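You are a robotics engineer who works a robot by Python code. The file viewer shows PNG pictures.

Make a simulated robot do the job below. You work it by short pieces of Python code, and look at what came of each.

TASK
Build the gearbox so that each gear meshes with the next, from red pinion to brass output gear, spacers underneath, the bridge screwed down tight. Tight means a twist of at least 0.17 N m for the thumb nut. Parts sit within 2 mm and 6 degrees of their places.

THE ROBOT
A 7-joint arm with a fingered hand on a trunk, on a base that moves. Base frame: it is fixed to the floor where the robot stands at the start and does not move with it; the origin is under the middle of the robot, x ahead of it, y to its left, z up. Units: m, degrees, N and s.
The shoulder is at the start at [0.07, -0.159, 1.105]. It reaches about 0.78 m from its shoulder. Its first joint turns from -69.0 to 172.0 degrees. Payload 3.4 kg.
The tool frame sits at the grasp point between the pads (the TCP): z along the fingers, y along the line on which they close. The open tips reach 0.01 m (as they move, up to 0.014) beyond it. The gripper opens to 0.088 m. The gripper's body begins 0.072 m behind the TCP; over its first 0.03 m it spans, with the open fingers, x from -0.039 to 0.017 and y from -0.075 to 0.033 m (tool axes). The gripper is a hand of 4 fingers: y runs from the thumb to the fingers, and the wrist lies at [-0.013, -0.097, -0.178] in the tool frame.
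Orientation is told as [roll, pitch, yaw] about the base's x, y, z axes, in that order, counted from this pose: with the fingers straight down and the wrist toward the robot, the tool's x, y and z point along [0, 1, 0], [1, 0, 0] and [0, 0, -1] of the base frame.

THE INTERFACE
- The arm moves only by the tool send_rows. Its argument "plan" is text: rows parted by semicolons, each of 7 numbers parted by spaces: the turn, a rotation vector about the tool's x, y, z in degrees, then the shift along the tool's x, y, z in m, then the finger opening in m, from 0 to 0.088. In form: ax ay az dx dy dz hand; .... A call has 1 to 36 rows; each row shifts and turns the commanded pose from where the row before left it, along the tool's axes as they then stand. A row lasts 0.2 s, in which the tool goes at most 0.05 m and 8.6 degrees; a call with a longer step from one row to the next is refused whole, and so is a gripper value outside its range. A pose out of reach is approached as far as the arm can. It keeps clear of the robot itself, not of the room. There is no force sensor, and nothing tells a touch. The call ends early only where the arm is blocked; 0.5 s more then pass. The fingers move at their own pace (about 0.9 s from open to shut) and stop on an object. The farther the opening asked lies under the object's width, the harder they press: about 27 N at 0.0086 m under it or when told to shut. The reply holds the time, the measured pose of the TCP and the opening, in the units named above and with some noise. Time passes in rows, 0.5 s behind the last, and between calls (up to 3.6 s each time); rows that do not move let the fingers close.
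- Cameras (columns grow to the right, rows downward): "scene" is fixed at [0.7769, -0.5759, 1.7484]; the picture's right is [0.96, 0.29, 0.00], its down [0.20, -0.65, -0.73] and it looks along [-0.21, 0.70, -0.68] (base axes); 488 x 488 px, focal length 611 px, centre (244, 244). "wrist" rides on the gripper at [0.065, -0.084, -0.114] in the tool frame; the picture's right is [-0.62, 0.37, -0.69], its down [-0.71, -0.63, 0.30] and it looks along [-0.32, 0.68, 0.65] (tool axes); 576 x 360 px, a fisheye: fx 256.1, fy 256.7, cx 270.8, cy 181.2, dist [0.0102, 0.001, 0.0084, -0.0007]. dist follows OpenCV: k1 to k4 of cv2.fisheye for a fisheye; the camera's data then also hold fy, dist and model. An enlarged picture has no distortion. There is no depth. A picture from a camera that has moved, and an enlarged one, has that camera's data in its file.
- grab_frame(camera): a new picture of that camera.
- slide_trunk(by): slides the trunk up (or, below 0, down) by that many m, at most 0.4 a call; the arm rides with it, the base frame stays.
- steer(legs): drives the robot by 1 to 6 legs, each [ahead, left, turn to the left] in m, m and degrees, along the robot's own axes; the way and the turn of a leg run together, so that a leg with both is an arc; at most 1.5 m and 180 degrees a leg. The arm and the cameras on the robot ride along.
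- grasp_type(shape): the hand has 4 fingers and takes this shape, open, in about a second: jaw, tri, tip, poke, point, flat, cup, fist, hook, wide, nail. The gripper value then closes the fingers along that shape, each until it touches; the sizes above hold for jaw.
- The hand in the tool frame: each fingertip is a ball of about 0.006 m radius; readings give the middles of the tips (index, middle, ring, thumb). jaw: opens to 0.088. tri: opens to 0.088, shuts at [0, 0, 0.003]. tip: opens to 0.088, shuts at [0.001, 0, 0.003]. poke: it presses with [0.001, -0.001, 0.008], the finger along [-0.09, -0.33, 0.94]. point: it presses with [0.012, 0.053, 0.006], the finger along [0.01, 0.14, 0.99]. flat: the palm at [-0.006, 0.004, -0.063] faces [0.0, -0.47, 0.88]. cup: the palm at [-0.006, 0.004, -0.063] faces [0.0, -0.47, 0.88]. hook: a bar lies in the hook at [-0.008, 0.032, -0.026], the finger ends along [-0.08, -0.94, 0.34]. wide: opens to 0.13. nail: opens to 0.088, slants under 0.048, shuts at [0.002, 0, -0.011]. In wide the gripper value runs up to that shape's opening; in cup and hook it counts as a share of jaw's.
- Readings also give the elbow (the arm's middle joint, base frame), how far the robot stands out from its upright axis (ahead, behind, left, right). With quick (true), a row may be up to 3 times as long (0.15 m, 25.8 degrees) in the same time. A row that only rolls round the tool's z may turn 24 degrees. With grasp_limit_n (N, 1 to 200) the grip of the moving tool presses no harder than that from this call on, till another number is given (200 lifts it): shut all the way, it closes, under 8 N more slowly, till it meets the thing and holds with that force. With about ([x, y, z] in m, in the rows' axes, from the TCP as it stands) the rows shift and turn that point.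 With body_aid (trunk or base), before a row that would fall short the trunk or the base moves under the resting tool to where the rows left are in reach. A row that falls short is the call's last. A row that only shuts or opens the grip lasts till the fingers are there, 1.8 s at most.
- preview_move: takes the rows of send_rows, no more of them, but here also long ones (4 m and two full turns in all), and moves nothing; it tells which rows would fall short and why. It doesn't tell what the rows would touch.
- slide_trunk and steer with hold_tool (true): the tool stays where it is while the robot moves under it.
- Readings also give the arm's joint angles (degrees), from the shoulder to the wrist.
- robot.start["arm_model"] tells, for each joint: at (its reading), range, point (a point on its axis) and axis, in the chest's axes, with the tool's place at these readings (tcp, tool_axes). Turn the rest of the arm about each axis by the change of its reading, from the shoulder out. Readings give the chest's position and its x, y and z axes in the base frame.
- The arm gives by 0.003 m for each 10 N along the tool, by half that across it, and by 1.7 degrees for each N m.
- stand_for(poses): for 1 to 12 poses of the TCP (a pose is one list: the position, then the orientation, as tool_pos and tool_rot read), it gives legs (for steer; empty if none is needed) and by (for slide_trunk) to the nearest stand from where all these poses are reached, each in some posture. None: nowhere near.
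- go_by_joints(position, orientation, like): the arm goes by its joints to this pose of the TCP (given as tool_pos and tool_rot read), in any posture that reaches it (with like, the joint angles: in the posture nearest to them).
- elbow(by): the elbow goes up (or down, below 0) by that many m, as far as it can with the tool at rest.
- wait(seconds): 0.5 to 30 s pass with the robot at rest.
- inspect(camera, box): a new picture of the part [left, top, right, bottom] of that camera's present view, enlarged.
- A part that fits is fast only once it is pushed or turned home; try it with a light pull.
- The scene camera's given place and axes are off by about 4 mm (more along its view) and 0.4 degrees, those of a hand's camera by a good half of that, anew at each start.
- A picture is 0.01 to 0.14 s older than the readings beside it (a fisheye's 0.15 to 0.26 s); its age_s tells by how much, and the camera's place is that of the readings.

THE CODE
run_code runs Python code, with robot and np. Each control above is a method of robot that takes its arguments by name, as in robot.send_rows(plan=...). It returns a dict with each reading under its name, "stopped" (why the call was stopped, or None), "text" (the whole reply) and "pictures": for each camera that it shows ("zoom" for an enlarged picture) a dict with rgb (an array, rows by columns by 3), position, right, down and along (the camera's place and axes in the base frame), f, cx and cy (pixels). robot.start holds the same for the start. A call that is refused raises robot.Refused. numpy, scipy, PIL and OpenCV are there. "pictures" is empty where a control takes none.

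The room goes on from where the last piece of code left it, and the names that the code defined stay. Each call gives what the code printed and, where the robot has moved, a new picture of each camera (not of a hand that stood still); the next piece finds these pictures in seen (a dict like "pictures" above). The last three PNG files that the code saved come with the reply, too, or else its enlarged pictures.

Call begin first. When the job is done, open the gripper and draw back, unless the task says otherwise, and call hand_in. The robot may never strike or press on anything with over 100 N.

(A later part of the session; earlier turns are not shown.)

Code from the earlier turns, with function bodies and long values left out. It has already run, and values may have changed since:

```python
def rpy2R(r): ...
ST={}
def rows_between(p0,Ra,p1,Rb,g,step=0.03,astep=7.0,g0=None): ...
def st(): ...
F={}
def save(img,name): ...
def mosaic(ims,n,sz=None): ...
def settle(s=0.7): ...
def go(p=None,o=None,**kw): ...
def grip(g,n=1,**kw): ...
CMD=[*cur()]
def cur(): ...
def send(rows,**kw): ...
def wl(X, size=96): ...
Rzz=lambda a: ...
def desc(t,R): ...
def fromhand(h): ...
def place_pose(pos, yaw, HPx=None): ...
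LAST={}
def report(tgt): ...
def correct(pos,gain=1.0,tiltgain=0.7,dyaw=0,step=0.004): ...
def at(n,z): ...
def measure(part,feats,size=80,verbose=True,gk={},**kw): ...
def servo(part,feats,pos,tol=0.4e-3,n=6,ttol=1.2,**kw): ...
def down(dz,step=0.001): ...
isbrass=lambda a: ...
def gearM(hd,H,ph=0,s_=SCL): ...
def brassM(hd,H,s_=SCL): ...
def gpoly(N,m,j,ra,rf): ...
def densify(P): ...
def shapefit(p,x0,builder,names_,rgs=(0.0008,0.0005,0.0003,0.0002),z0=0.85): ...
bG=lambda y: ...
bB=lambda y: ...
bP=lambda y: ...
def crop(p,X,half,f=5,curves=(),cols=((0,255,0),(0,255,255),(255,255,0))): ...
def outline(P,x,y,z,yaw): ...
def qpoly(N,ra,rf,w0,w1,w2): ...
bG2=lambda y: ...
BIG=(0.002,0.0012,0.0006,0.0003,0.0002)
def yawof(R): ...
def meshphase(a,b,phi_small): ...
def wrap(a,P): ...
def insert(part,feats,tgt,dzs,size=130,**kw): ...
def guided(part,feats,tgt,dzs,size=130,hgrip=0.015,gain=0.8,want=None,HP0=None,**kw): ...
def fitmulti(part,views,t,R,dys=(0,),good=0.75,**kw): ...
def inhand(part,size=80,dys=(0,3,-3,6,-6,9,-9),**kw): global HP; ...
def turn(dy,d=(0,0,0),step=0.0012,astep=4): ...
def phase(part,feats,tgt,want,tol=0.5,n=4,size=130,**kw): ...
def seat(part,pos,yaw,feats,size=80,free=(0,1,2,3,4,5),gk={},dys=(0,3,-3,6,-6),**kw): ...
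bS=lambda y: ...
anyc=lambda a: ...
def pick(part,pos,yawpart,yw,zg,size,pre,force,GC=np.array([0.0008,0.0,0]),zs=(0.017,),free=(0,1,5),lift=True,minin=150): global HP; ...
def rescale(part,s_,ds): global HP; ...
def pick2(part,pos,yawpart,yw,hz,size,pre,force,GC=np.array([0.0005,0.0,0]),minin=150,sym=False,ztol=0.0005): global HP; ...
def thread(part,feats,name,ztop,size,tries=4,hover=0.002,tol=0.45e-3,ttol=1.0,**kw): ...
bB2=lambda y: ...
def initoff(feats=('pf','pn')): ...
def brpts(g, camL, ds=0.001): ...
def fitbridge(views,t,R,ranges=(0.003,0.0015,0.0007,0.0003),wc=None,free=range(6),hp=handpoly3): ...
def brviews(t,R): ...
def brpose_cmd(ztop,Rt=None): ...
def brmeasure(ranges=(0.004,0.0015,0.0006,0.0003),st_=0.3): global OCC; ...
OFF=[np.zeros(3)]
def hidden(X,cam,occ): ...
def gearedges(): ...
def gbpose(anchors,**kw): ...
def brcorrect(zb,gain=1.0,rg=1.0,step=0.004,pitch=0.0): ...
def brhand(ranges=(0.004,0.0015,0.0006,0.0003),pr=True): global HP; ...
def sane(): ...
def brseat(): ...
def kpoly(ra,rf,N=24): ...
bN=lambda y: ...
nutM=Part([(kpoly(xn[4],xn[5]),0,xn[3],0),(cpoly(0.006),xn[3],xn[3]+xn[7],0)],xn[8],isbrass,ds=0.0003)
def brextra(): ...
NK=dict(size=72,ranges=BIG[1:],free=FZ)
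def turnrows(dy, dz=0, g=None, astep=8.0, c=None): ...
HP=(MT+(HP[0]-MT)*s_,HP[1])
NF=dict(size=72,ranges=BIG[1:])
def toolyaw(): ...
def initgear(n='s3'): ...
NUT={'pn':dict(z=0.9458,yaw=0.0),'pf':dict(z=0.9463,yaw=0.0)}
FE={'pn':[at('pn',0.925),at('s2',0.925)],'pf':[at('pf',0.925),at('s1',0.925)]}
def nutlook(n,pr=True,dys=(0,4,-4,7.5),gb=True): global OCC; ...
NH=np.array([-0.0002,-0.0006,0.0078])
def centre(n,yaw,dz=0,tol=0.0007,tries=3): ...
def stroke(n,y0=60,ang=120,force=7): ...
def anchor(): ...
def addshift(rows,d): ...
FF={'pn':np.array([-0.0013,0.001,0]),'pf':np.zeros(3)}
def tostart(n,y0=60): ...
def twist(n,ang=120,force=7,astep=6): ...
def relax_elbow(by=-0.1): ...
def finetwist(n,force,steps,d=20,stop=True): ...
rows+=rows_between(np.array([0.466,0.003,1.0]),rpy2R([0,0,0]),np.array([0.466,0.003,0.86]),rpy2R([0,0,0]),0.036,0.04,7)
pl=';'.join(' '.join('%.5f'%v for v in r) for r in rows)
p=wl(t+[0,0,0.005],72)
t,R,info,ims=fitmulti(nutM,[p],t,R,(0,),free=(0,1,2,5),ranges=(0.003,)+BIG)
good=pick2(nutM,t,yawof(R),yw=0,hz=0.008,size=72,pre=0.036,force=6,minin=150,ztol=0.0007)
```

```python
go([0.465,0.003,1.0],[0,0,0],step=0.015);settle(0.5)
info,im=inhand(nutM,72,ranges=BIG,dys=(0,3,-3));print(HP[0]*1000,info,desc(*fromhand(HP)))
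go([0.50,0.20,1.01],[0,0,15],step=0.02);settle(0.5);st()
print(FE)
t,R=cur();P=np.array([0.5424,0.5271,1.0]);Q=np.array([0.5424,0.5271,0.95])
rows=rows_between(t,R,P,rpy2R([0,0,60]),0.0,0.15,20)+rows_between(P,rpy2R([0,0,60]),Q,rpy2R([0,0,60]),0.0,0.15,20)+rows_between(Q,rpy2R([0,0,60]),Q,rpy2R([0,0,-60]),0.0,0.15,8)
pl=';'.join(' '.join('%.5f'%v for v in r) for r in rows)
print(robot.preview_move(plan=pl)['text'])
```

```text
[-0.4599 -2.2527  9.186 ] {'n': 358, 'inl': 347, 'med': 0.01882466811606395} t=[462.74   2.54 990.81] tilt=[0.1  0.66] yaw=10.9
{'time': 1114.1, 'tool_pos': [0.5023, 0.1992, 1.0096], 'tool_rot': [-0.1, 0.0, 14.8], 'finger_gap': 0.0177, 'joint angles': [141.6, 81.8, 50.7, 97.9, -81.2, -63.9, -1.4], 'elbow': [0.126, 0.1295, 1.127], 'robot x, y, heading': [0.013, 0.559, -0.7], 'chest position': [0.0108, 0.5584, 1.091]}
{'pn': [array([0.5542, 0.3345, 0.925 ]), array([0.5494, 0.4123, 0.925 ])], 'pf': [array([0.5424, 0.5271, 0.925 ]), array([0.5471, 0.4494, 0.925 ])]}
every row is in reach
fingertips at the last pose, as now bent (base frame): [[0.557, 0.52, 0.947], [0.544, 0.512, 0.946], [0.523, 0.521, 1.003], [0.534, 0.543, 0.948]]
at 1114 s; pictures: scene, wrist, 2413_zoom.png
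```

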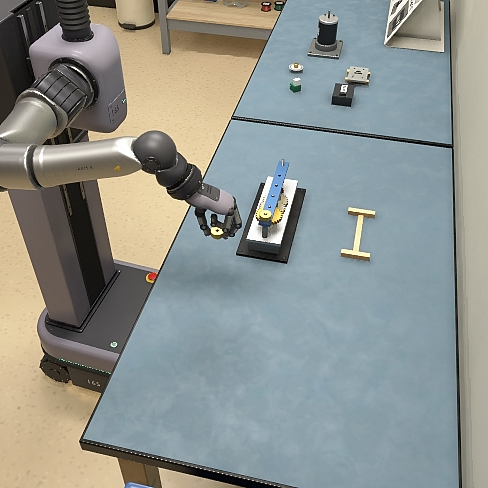

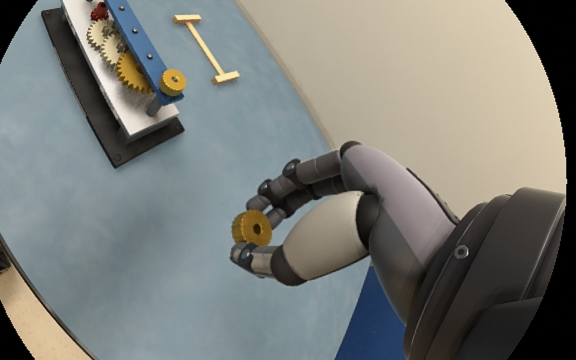

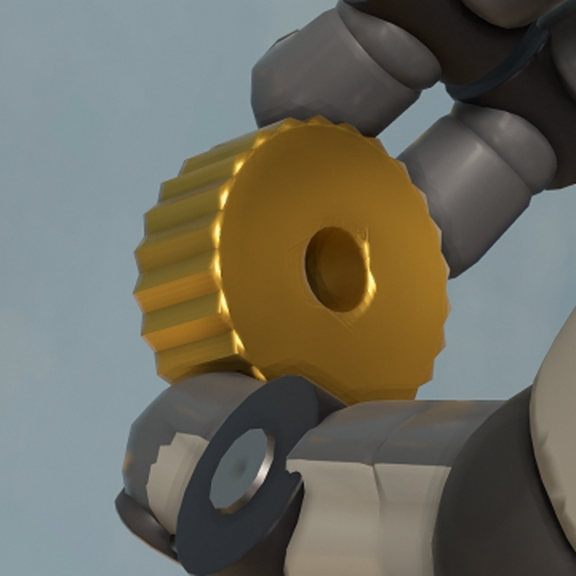

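```python
go([0.5424,0.5271,1.015],[0,0,30],step=0.02);settle(0.5);st()
for y in (60,0,-60,0,30):
    go(None,[0,0,y],astep=6);st()
```

```text
{'time': 1118.5, 'tool_pos': [0.545, 0.5256, 1.0147], 'tool_rot': [0.2, -0.2, 29.9], 'finger_gap': 0.0177, 'joint angles': [130.6, 35.7, 56.9, 101.5, -78.2, -45.0, 31.5], 'elbow': [0.2672, 0.2501, 1.2351], 'robot x, y, heading': [0.013, 0.559, -0.7], 'chest position': [0.0105, 0.5599, 1.0922]}
{'time': 1120.2, 'tool_pos': [0.5449, 0.5263, 1.0157], 'tool_rot': [0.3, -0.1, 59.9], 'finger_gap': 0.0177, 'joint angles': [117.6, 39.0, 70.5, 90.8, -59.0, -52.5, -16.5], 'elbow': [0.2873, 0.2428, 1.1925], 'robot x, y, heading': [0.013, 0.559, -0.7], 'chest position': [0.0105, 0.5599, 1.0922]}
{'time': 1123.6, 'tool_pos': [0.5431, 0.527, 1.0143], 'tool_rot': [0.0, 0.1, -0.2], 'finger_gap': 0.0177, 'joint angles': [138.1, 25.0, 50.3, 103.3, -86.9, -53.4, 72.9], 'elbow': [0.2653, 0.2992, 1.2753], 'robot x, y, heading': [0.013, 0.559, -0.7], 'chest position': [0.0114, 0.5588, 1.0909]}
{'time': 1126.2, 'tool_pos': [0.5441, 0.5266, 1.0141], 'tool_rot': [-0.1, 0.1, -60.2], 'finger_gap': 0.0177, 'joint angles': [136.3, 2.4, 45.8, 83.1, -68.7, -83.4, 117.5], 'elbow': [0.283, 0.4026, 1.2759], 'robot x, y, heading': [0.013, 0.559, -0.7], 'chest position': [0.0115, 0.559, 1.0907]}
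{'time': 1128.7, 'tool_pos': [0.5441, 0.527, 1.0133], 'tool_rot': [-0.2, 0.1, -0.2], 'finger_gap': 0.0177, 'joint angles': [138.4, 24.7, 49.9, 103.3, -86.9, -53.2, 73.1], 'elbow': [0.2628, 0.3003, 1.2755], 'robot x, y, heading': [0.013, 0.559, -0.7], 'chest position': [0.0115, 0.5587, 1.0906]}
{'time': 1130.3, 'tool_pos': [0.5441, 0.5258, 1.014], 'tool_rot': [-0.3, -0.2, 29.9], 'finger_gap': 0.0177, 'joint angles': [131.3, 35.3, 56.3, 101.8, -78.2, -44.6, 32.0], 'elbow': [0.2682, 0.2566, 1.2402], 'robot x, y, heading': [0.0131, 0.559, -0.7], 'chest position': [0.0114, 0.5586, 1.0912]}
at 1130 s; pictures: scene, wrist
```

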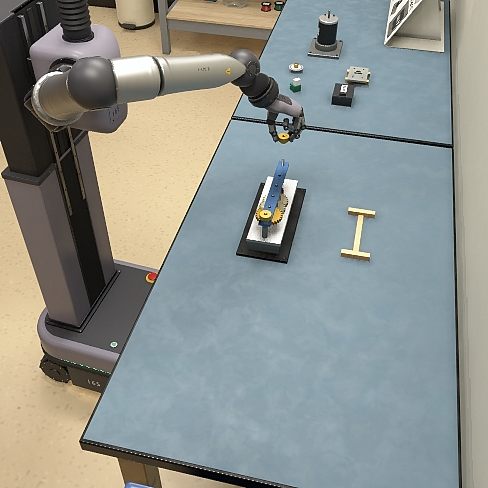

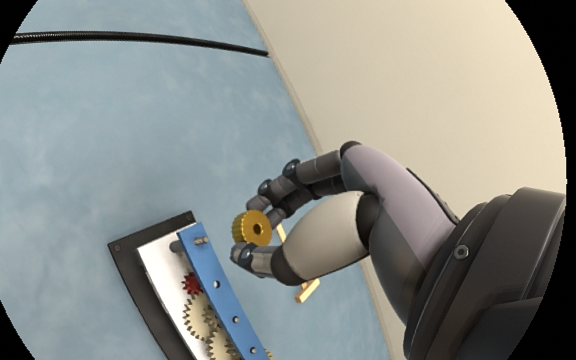

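```python
go(*[place_pose(at('pf',0.985),30)[0]],R=place_pose(at('pf',0.985),30)[1],step=0.008);settle(0.5)
OFF[0]=np.zeros(3);initgear('s1')
fe=FE['pf']
tp,Rp=measure(nutM,fe,**NF);report(F['pf']);save(mosaic(LAST['ims']+[LAST['im']],3,500),'a.png')
```

```text
init {'n': 404, 'inl': 344, 'med': 0.02602360049782316} [-0.6312 -0.7887 -0.0851]
gb n=635 inl=589 d=[-0.51 -0.5  -0.12] rot=[-0.19 -0.   -0.14] sd=[0.11 0.07 0.14]
off [-0.46 -0.67] z 984.70 tilt [-0.34  0.38] yaw 41.3 HP [-0.61 -2.28  9.36] inl 317/323 true-cmd [-0.51 -0.5  -0.12]
at 1132 s; pictures: scene, wrist, a.png
```

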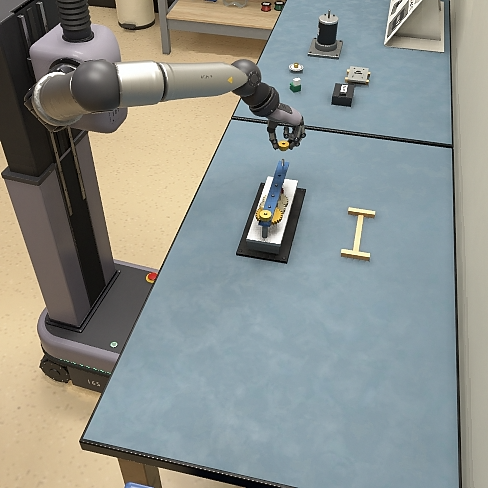

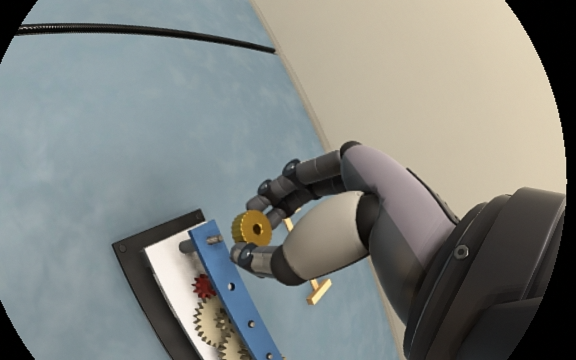

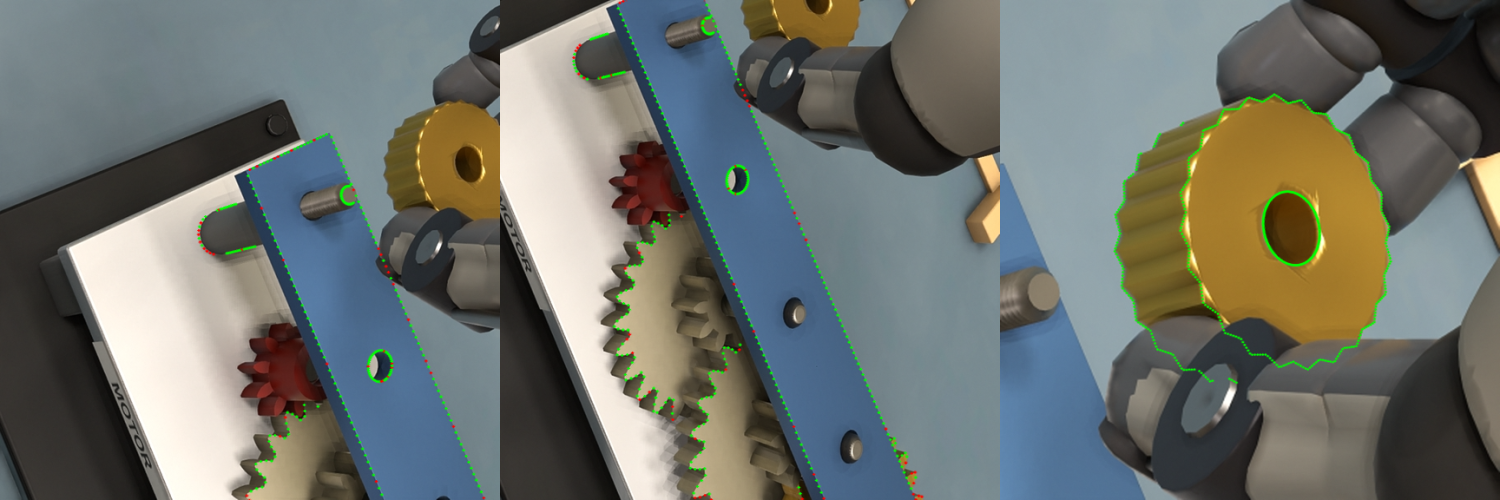

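```python
correct(at('pf',0.968));tp,Rp=measure(nutM,fe,**NK);report(F['pf'])
send(turnrows(55-toolyaw(),astep=6));tp,Rp=measure(nutM,fe,**NK);report(F['pf'])
ok=servo(nutM,fe,at('pf',0.9605),tol=0.4e-3,n=7,ttol=1.0,**NK);print(ok);save(mosaic(LAST['ims']+[LAST['im']],3,500),'a.png');st()
```

```text
gb n=485 inl=446 d=[-0.67  0.13 -0.84] rot=[ 0.18 -0.03 -0.09] sd=[0.11 0.1  0.14]
off [-0.16  0.7 ] z 967.28 tilt [-0.12 -0.34] yaw 41.3 HP [-0.59 -2.28  9.36] inl 301/306 true-cmd [-0.67  0.13 -0.84]
gb n=438 inl=414 d=[ 0.06 -0.07 -0.19] rot=[ 0.13  0.22 -0.07] sd=[0.12 0.12 0.15]
off [0.49 0.49] z 967.93 tilt [ 0.27 -0.34] yaw 66.3 HP [-0.57 -2.29  9.36] inl 306/313 true-cmd [ 0.06 -0.07 -0.19]
off [0.4  0.55] z 968.01 tilt [ 0.25 -0.29] yaw 66.3 HP [-0.58 -2.3   9.36] inl 309/318 true-cmd [-0.04 -0.01 -0.11]
off [0.4  0.06] z 959.69 tilt [ 0.24 -0.31] yaw 66.3 HP [-0.58 -2.29  9.36] inl 301/310 true-cmd [ 0.26 -0.1  -0.92]
off [0.48 0.27] z 960.83 tilt [ 0.24 -0.36] yaw 66.3 HP [-0.58 -2.29  9.36] inl 295/303 true-cmd [ 0.64  0.15 -0.59]
off [ 0.02 -0.09] z 960.86 tilt [ 0.26 -0.27] yaw 66.3 HP [-0.58 -2.3   9.36] inl 311/319 true-cmd [ 0.54  0.01 -0.23]
True
{'time': 1140.2, 'tool_pos': [0.5457, 0.5293, 0.9706], 'tool_rot': [1.3, 0.0, 54.9], 'finger_gap': 0.0175, 'joint angles': [116.5, 39.1, 65.1, 94.6, -63.4, -44.9, -9.1], 'elbow': [0.2877, 0.2413, 1.183], 'robot x, y, heading': [0.013, 0.559, -0.7], 'chest position': [0.0111, 0.5597, 1.089]}
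at 1140 s; pictures: scene, wrist, a.png
```

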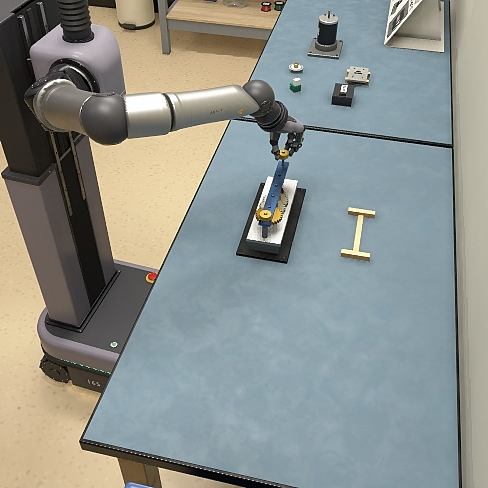

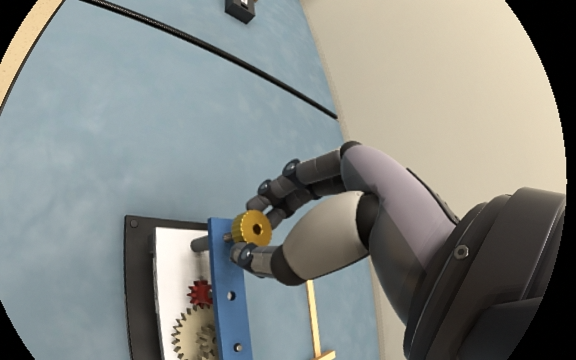

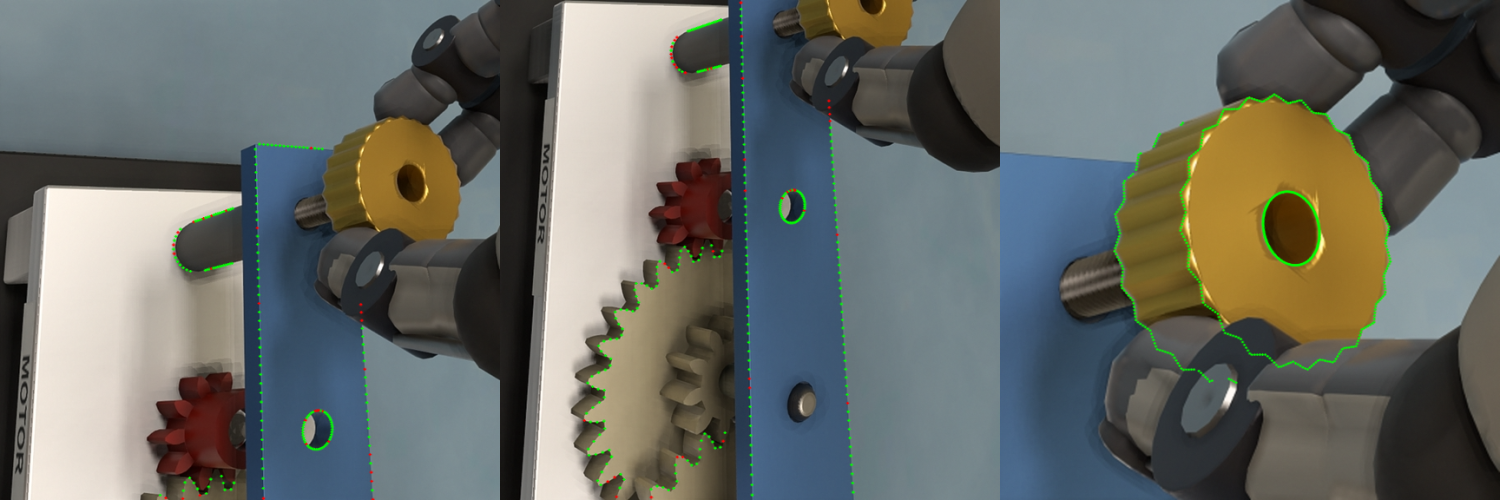

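```python
h0=HP[0].copy()
for dz in (0.002,0.0015,0.0015,0.002,0.002):
    down(dz,0.001);tp,Rp=measure(nutM,fe,verbose=False,**NF);report(F['pf'])
    if abs(HP[0][2]-h0[2])>0.0012 or np.degrees(np.linalg.norm(Rp[:2,2]))>2.5 or (LAST['T'][0]-CMD[0])[2]>0.0009: print('resists');break
save(mosaic(LAST['ims']+[LAST['im']],3,500),'a.png')
```

```text
off [-0.57 -0.58] z 958.96 tilt [ 0.34 -0.28] yaw 66.2 HP [-0.52 -2.38  9.27] inl 305/312 true-cmd [ 0.05 -0.45 -0.23]
off [-0.75 -0.18] z 957.70 tilt [-0.6  -0.12] yaw 66.4 HP [-0.59 -2.35  9.15] inl 292/303 true-cmd [-0.22 -0.05 -0.11]
off [-0.47  0.12] z 955.12 tilt [-1.63  0.68] yaw 66.6 HP [-0.84 -2.33  9.23] inl 292/306 true-cmd [-0.14  0.38 -1.1 ]
off [-0.49 -0.02] z 954.37 tilt [-2.5   0.93] yaw 66.7 HP [-0.93 -2.23  9.1 ] inl 294/307 true-cmd [-0.3   0.21  0.03]
resists
at 1145 s; pictures: scene, wrist, a.png
```

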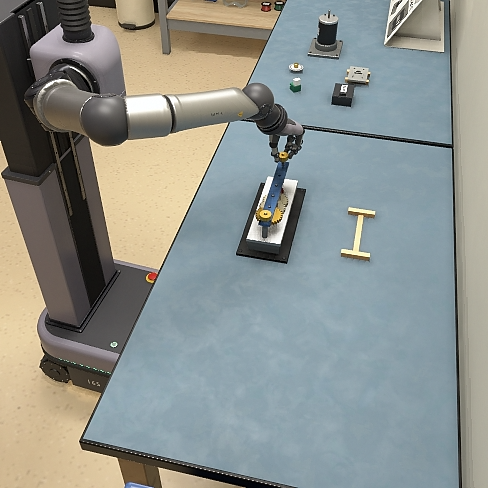

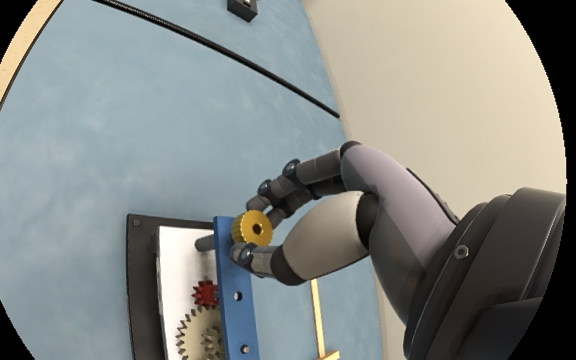

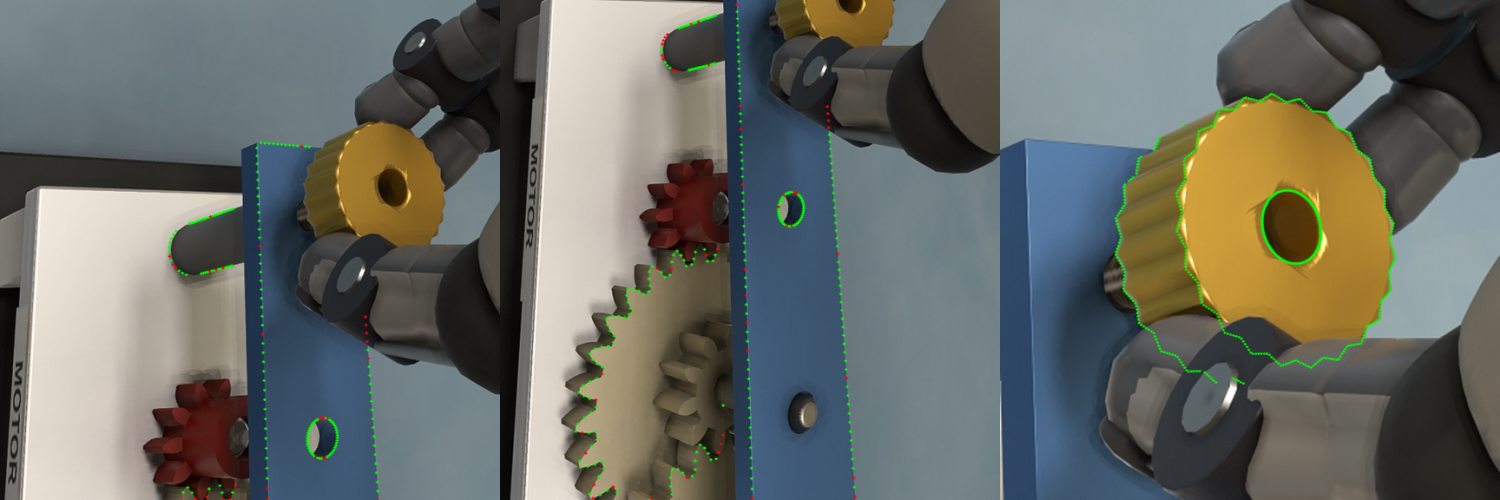

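```python
def nudge(tp,Rp,dz,k=0.012):
    t,R=cur();e=(tp[:2]-F['pf'][:2])*0.6+Rp[:2,2]*k
    e=np.clip(e,-0.0008,0.0008);go(t-[e[0],e[1],dz],R=R,step=0.001)
for dz in (0.0,0.0015,0.0015,0.0015,0.0015):
    nudge(tp,Rp,dz);tp,Rp=measure(nutM,fe,verbose=False,**NF);report(F['pf'])
    if abs(HP[0][2]-h0[2])>0.0012 or np.degrees(np.linalg.norm(Rp[:2,2]))>3.2 or (LAST['T'][0]-CMD[0])[2]>0.0009: print('resists');break
save(mosaic(LAST['ims']+[LAST['im']],3,500),'a.png')
```

```text
off [-0.15 -0.18] z 953.71 tilt [ 0.35 -0.25] yaw 66.5 HP [-0.43 -2.53  9.04] inl 306/316 true-cmd [-0.18  0.2  -0.71]
off [-0.06 -0.38] z 952.21 tilt [ 0.02 -0.44] yaw 66.5 HP [-0.49 -2.34  9.2 ] inl 311/322 true-cmd [-0.26 -0.29 -0.54]
off [0.11 0.39] z 950.19 tilt [ 0.37 -0.21] yaw 66.5 HP [-0.46 -2.45  9.16] inl 292/301 true-cmd [-0.03  0.24 -1.11]
off [0.05 0.5 ] z 948.21 tilt [ 0.45 -0.23] yaw 66.5 HP [-0.43 -2.49  9.13] inl 318/327 true-cmd [ 0.1   0.55 -1.61]
off [-0.29  0.12] z 947.39 tilt [-0.04 -0.05] yaw 66.6 HP [-0.47 -2.5   9.08] inl 292/303 true-cmd [-0.14  0.45 -0.99]
at 1151 s; pictures: scene, wrist, a.png
```

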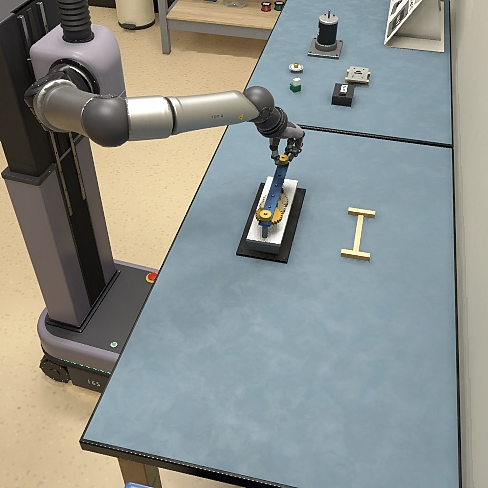

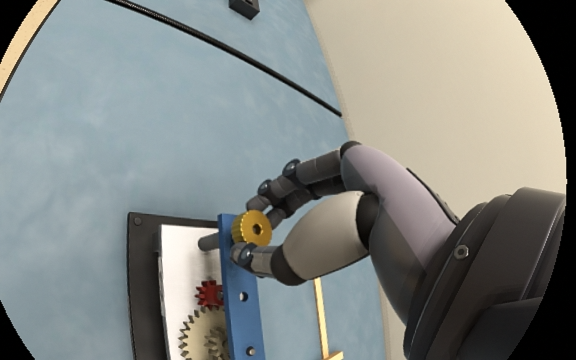

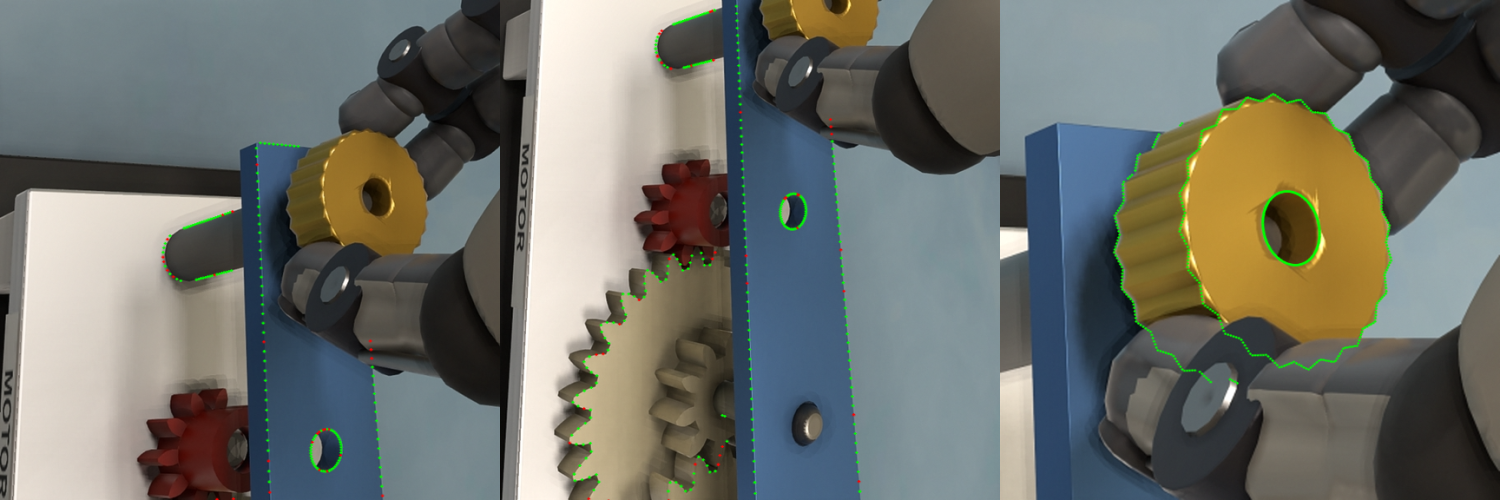

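```python
for dz in (0.001,0.001):
    nudge(tp,Rp,dz);tp,Rp=measure(nutM,fe,verbose=False,**NF);report(F['pf'])
save(mosaic(LAST['ims']+[LAST['im']],3,500),'a.png');print(toolyaw())
```

```text
off [0.23 0.17] z 946.01 tilt [-0.35 -0.47] yaw 66.6 HP [-0.68 -1.98  9.19] inl 300/314 true-cmd [-0.28  0.26 -1.24]
off [0.14 0.15] z 946.11 tilt [-0.37 -0.45] yaw 66.5 HP [-0.45 -2.29  8.72] inl 297/311 true-cmd [ 0.05  0.37 -0.62]
54.99999951203947
at 1153 s; pictures: scene, wrist, a.png
```

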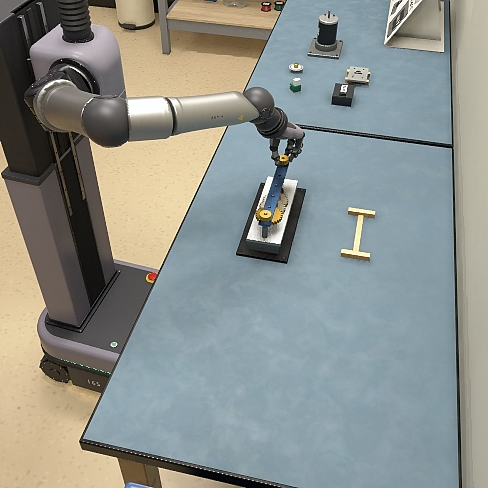

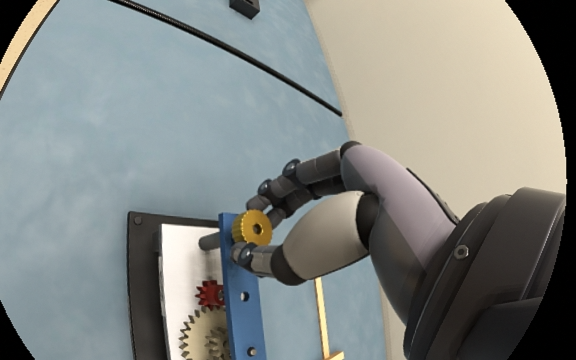

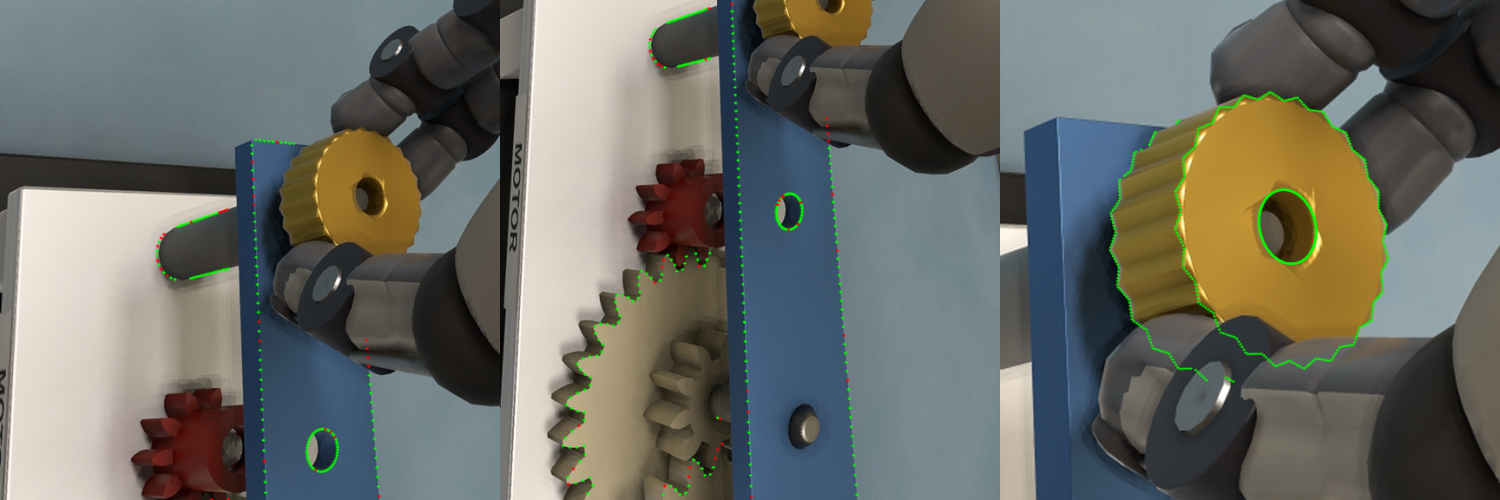

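```python
outs=[]
for i in range(4):
    send(turnrows(-25,-0.0001,astep=5));tp,Rp=measure(nutM,fe,verbose=True,**NF);report(F['pf']);outs+=LAST['ims'][:2]
    if np.degrees(np.linalg.norm(Rp[:2,2]))>3: break
save(mosaic(outs,4,400),'a.png');print(toolyaw())
```

```text
gb n=456 inl=417 d=[0.1  0.63 0.04] rot=[ 0.02 -0.02 -0.05] sd=[0.1  0.07 0.12]
off [ 0.14 -0.01] z 946.22 tilt [-0.51 -0.48] yaw 45.7 HP [-0.75 -2.57  9.17] inl 314/322 true-cmd [0.1  0.63 0.04]
gb n=516 inl=425 d=[-0.17  0.45 -0.05] rot=[ 0.21 -0.06  0.02] sd=[0.16 0.07 0.25]
off [ 0.11 -0.05] z 946.15 tilt [-0.69 -0.12] yaw 20.0 HP [-0.67 -2.32  9.05] inl 325/333 true-cmd [-0.17  0.45 -0.05]
gb n=300 inl=247 d=[-0.16  0.17  0.31] rot=[ 0.08 -0.12  0.13] sd=[0.21 0.19 0.4 ]
off [ 0.11 -0.24] z 946.02 tilt [-0.82  0.25] yaw -4.0 HP [-0.57 -2.37  9.45] inl 312/323 true-cmd [-0.16  0.17  0.31]
gb n=51 inl=51 d=[ 0.45 -0.48  0.32] rot=[ 0.85 -0.14  0.  ] sd=[0.32 0.9  1.39]
off [ 0.02 -0.54] z 945.69 tilt [ 0.09 -0.59] yaw -28.9 HP [-0.92 -3.03  9.71] inl 192/231 true-cmd [ 0.45 -0.48  0.32]
-44.999993750651555
at 1162 s; pictures: scene, wrist, a.png
```

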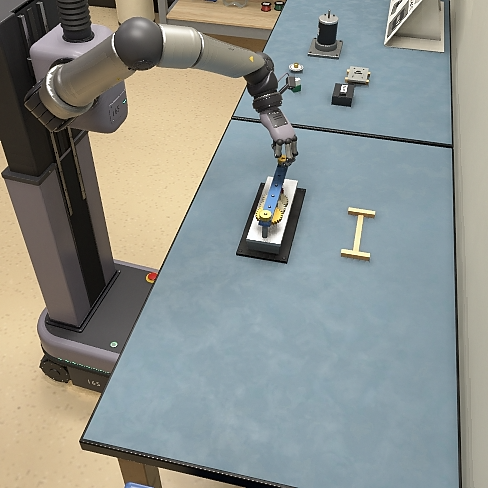

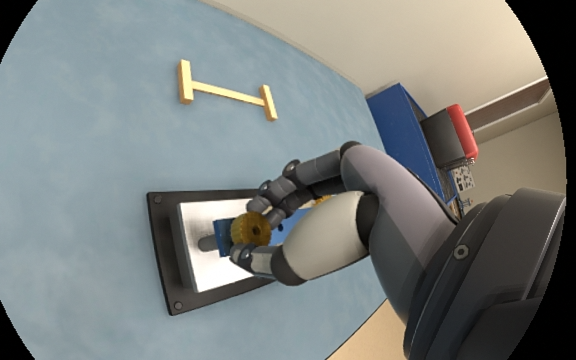

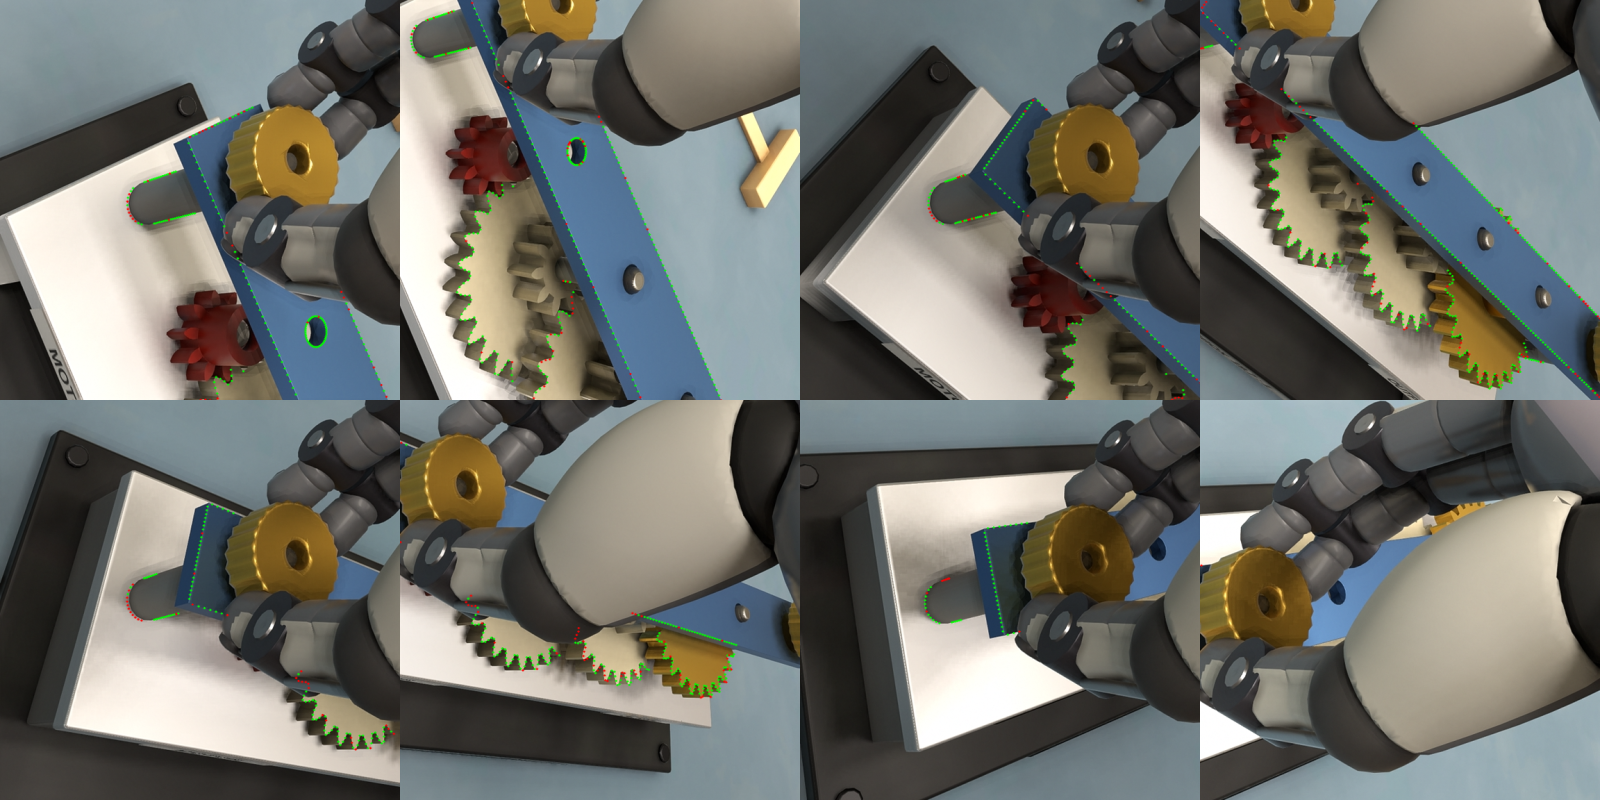

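```python
grip(0.036,3);settle(0.5)
t,R=cur();c=t+R@HP[0];print(c*1000,F['pf'])
NUT['pf'].update(on=True,z=0.9459,yaw=-28.9)
R2=rpy2R([0,0,toolyaw()]);go(np.array([c[0],c[1],0.9459])-R2@NH,R=R2,step=0.002)
N=tostart('pf')
for i in range(3):
    twist('pf');N=tostart('pf');print(ST['joint angles'],ST['elbow'])
save(mosaic(LAST['ims']+[LAST['im']],3,500),'a.png')
```

```text
[541.922  526.946  945.3467] [0.5424 0.5271 0.9535]
pf toolyaw 59.87 z 946.03 (fit 945.95) knurl 1.05 in tool [-0.34  1.    7.16] 340 true-cmd [-0.47 -1.11 -0.51] gb inl=321
pf toolyaw 59.83 z 946.00 (fit 945.93) knurl 1.00 in tool [-0.12 -1.07  7.88] 363 true-cmd [0.45 0.56 0.15] gb inl=332
pf toolyaw 59.95 z 945.66 (fit 945.56) knurl 10.91 in tool [-1.11 -0.61  8.34] 309 true-cmd [-1.12  0.08  0.45] gb inl=333
pf toolyaw 59.90 z 945.63 (fit 945.61) knurl 10.60 in tool [ 0.02 -1.56  7.55] 348 true-cmd [ 0.8   0.65 -0.36] gb inl=327
pf toolyaw 59.91 z 945.64 (fit 945.66) knurl 10.60 in tool [-0.28 -0.99  7.78] 347 true-cmd [0.03 0.27 0.02] gb inl=329
[115.0, 39.0, 63.7, 94.4, -61.2, -43.1, -16.9] [0.293, 0.2389, 1.179]
pf toolyaw 60.02 z 945.31 (fit 945.19) knurl 3.30 in tool [-0.07  0.26  8.38] 324 true-cmd [-0.43 -1.18  0.62] gb inl=325
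pf toolyaw 59.97 z 945.39 (fit 945.31) knurl 3.33 in tool [ 0.3  -1.47  7.52] 347 true-cmd [ 0.91  0.63 -0.29] gb inl=318
pf toolyaw 59.98 z 945.39 (fit 945.29) knurl 3.31 in tool [-0.1  -0.84  7.82] 334 true-cmd [0.08 0.09 0.06] gb inl=332
[115.5, 38.6, 62.9, 94.2, -60.2, -42.8, -17.5] [0.2924, 0.2406, 1.1793]
pf toolyaw 59.88 z 945.07 (fit 945.02) knurl 6.56 in tool [0.49 0.39 7.59] 332 true-cmd [-0.12 -1.39 -0.21] gb inl=319
pf toolyaw 59.90 z 945.08 (fit 945.03) knurl 6.63 in tool [-0.02 -1.49  8.31] 331 true-cmd [0.58 0.86 0.55] gb inl=338
pf toolyaw 59.86 z 945.06 (fit 945.02) knurl 6.61 in tool [ 0.16 -0.03  7.61] 335 true-cmd [-0.06 -0.77 -0.28] gb inl=329
[116.0, 38.7, 62.1, 94.4, -59.8, -42.1, -17.7] [0.2939, 0.241, 1.1829]
at 1213 s; pictures: scene, wrist, a.png
```

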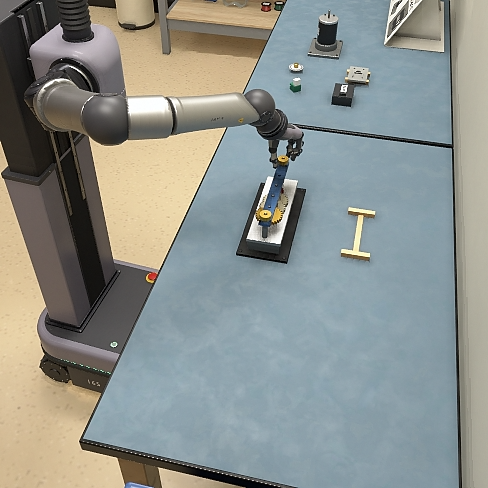

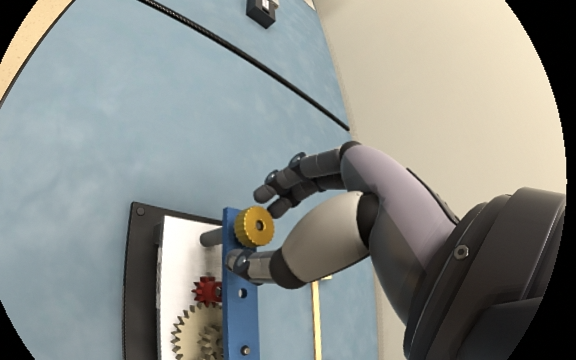

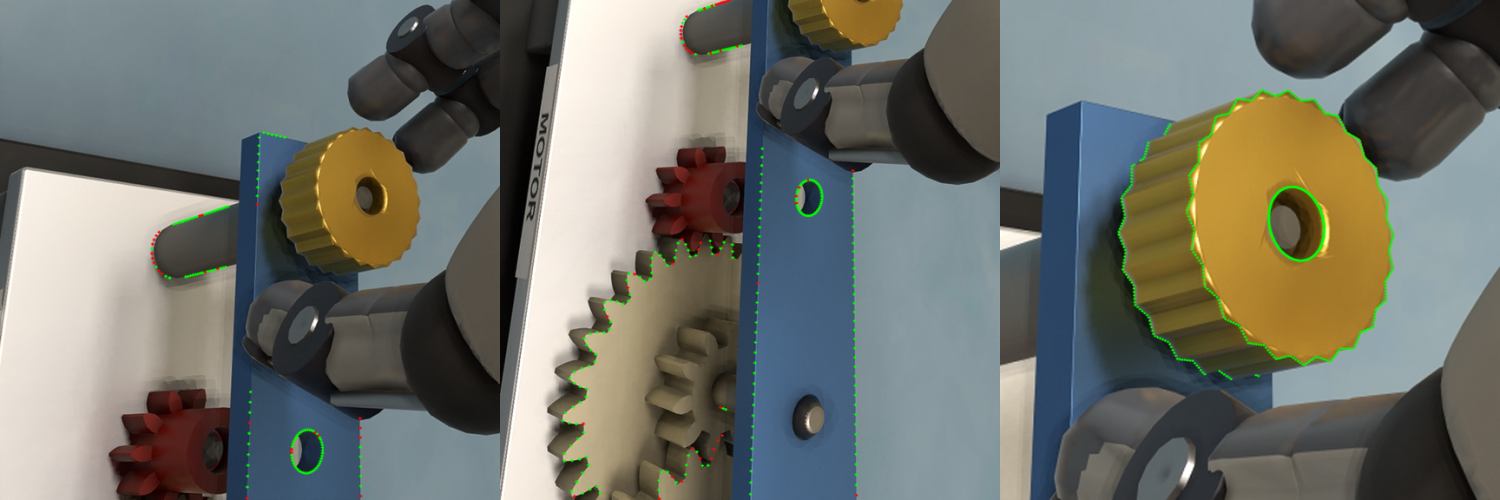

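```python
def tostart(n,y0=60,tol=0.001):
    t,R=cur();dy=y0-toolyaw()
    if abs(dy)>1: send(addshift(turnrows(dy,c=t+R@NH,astep=8.4),-FF[n]*dy/120))
    for i in range(3):
        N=nutlook(n);anchor()
        if np.abs(N['h']-NH).max()<tol: break
        t,R=cur();go(t+R@(N['h']-NH)*0.6,R=R,step=0.002)
    return N
for i in range(7):
    z0=NUT['pf']['z'];twist('pf');N=tostart('pf');print('  drop %.2f'%((z0-N['z'])*1000),ST['joint angles'],ST['elbow'])
    if ST['joint angles'][5]>-25 or z0-N['z']<0.00012: break
save(mosaic(LAST['ims']+[LAST['im']],3,500),'a.png')
```

```text
pf toolyaw 60.12 z 944.66 (fit 944.57) knurl 8.03 in tool [-0.83  0.76  8.79] 319 true-cmd [-1.22 -0.17  1.11] gb inl=321
pf toolyaw 60.06 z 944.71 (fit 944.81) knurl 7.97 in tool [ 0.32 -0.12  8.01] 332 true-cmd [ 0.7  -0.33 -0.13] gb inl=313
  drop 0.35 [116.7, 38.1, 61.1, 93.9, -58.3, -42.1, -18.6] [0.2929, 0.2434, 1.1834]
pf toolyaw 60.06 z 944.38 (fit 944.22) knurl 13.93 in tool [ 0.76 -0.16  7.67] 347 true-cmd [ 0.38 -0.21 -0.34] gb inl=306
  drop 0.33 [117.0, 38.1, 60.6, 94.0, -57.8, -41.7, -19.0] [0.2915, 0.2453, 1.1828]
pf toolyaw 60.04 z 944.01 (fit 943.81) knurl 1.32 in tool [1.32 0.73 8.93] 344 true-cmd [ 0.05 -1.02  1.23] gb inl=319
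pf toolyaw 60.03 z 944.01 (fit 943.86) knurl 1.26 in tool [ 0.62 -0.92  7.76] 362 true-cmd [ 0.61  0.63 -0.49] gb inl=306
  drop 0.37 [117.6, 37.5, 59.9, 93.8, -57.3, -41.4, -19.1] [0.2903, 0.2462, 1.1844]
pf toolyaw 59.93 z 943.78 (fit 943.73) knurl 9.96 in tool [ 0.66 -0.14  7.91] 319 true-cmd [-0.37 -0.73  0.26] gb inl=310
  drop 0.23 [117.9, 37.7, 59.3, 94.2, -56.9, -40.8, -19.3] [0.2916, 0.2444, 1.19]
pf toolyaw 59.91 z 943.37 (fit 943.16) knurl 0.51 in tool [0.76 0.46 8.83] 349 true-cmd [-0.19 -0.56  0.85] gb inl=314
pf toolyaw 59.87 z 943.33 (fit 943.13) knurl 0.55 in tool [ 0.34 -0.53  6.95] 335 true-cmd [ 0.31  0.23 -1.29] gb inl=313
  drop 0.45 [117.9, 37.4, 58.9, 94.1, -56.7, -40.5, -19.3] [0.2907, 0.2462, 1.1903]
pf toolyaw 59.89 z 943.02 (fit 942.89) knurl 4.28 in tool [ 0.44 -0.43  7.74] 322 true-cmd [ 0.04 -0.14  0.82] gb inl=318
  drop 0.31 [118.3, 37.2, 58.5, 94.0, -56.1, -40.4, -19.6] [0.2923, 0.2471, 1.1878]
pf toolyaw 60.00 z 942.69 (fit 942.54) knurl 8.27 in tool [ 1.28 -0.31  8.7 ] 337 true-cmd [ 0.66 -0.51  0.97] gb inl=312
pf toolyaw 60.00 z 942.66 (fit 942.59) knurl 8.42 in tool [-0.47 -0.47  7.32] 335 true-cmd [-0.75  0.42 -0.88] gb inl=314
  drop 0.37 [118.6, 37.1, 58.0, 94.3, -55.9, -40.1, -19.8] [0.2908, 0.2478, 1.1905]
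at 1305 s; pictures: scene, wrist, a.png
```

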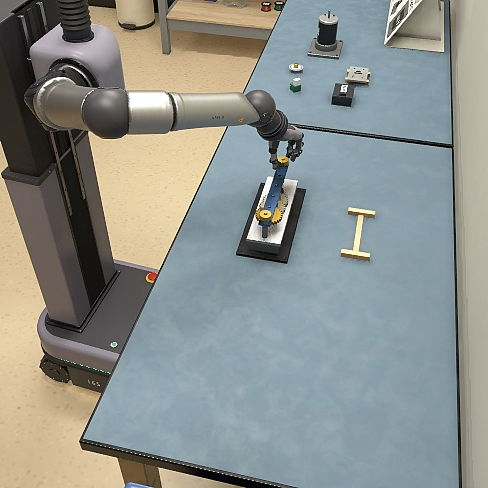

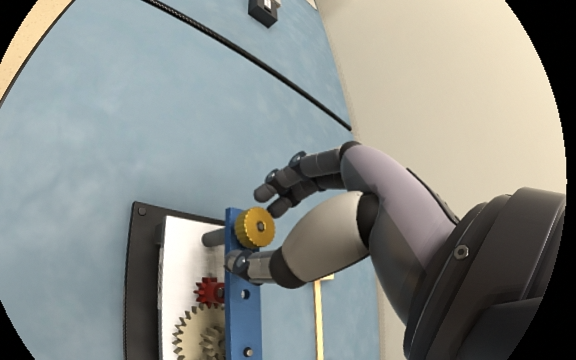

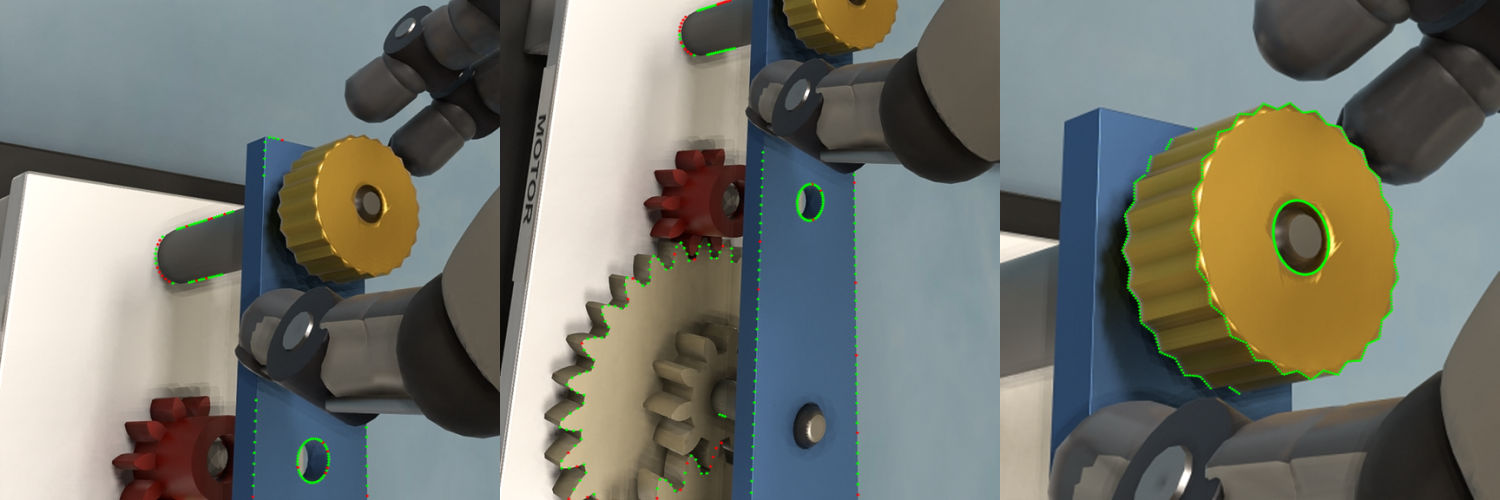

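```python
twist('pf');N=tostart('pf')
s=finetwist('pf',7,4,d=20)
save(mosaic(LAST['ims']+[LAST['im']],3,500),'a.png')
```

```text
pf toolyaw 59.97 z 942.38 (fit 942.25) knurl 10.95 in tool [0.4  0.37 7.88] 315 true-cmd [ 0.34 -1.16  0.62] gb inl=306
closed: knurl 10.86 z 942.35 0.0177 [  8.   14.4   3.7  -7.7  13.7   3.2  -0.7 -17.4   3.3]
hand 19.96 nut 17.02  knurl 8.84 z 942.39 yawlag 0.03 [ 0.4 -0.6  8.3] 0.0158 [  8.   15.1   2.9  -6.8  15.    2.7  -0.7 -17.4   3.3]
hand 19.89 nut 21.27  knurl 2.57 z 942.27 yawlag 0.14 [ 0.6 -0.7  8.5] 0.0152 [  8.3  14.9   4.2  -7.   14.9   2.9  -0.7 -17.4   3.3]
hand 20.30 nut 18.90  knurl 13.67 z 942.31 yawlag -0.16 [ 0.3 -0.8  9. ] 0.0164 [  8.2  13.7   3.4  -6.8  14.3   3.7  -0.7 -17.4   3.3]
hand 19.88 nut 18.09  knurl 10.58 z 942.35 yawlag -0.04 [ 0.2 -0.6  8.5] 0.0174 [  7.9  13.5   3.4  -6.8  14.3   3.7  -0.8 -16.8   2.3]
pf toolyaw -20.07 z 942.29 (fit 942.44) knurl 10.77 in tool [-0.46 -1.64  9.55] 304 true-cmd [0.95 1.01 1.82] gb inl=149
at 1332 s; pictures: scene, wrist, a.png
```

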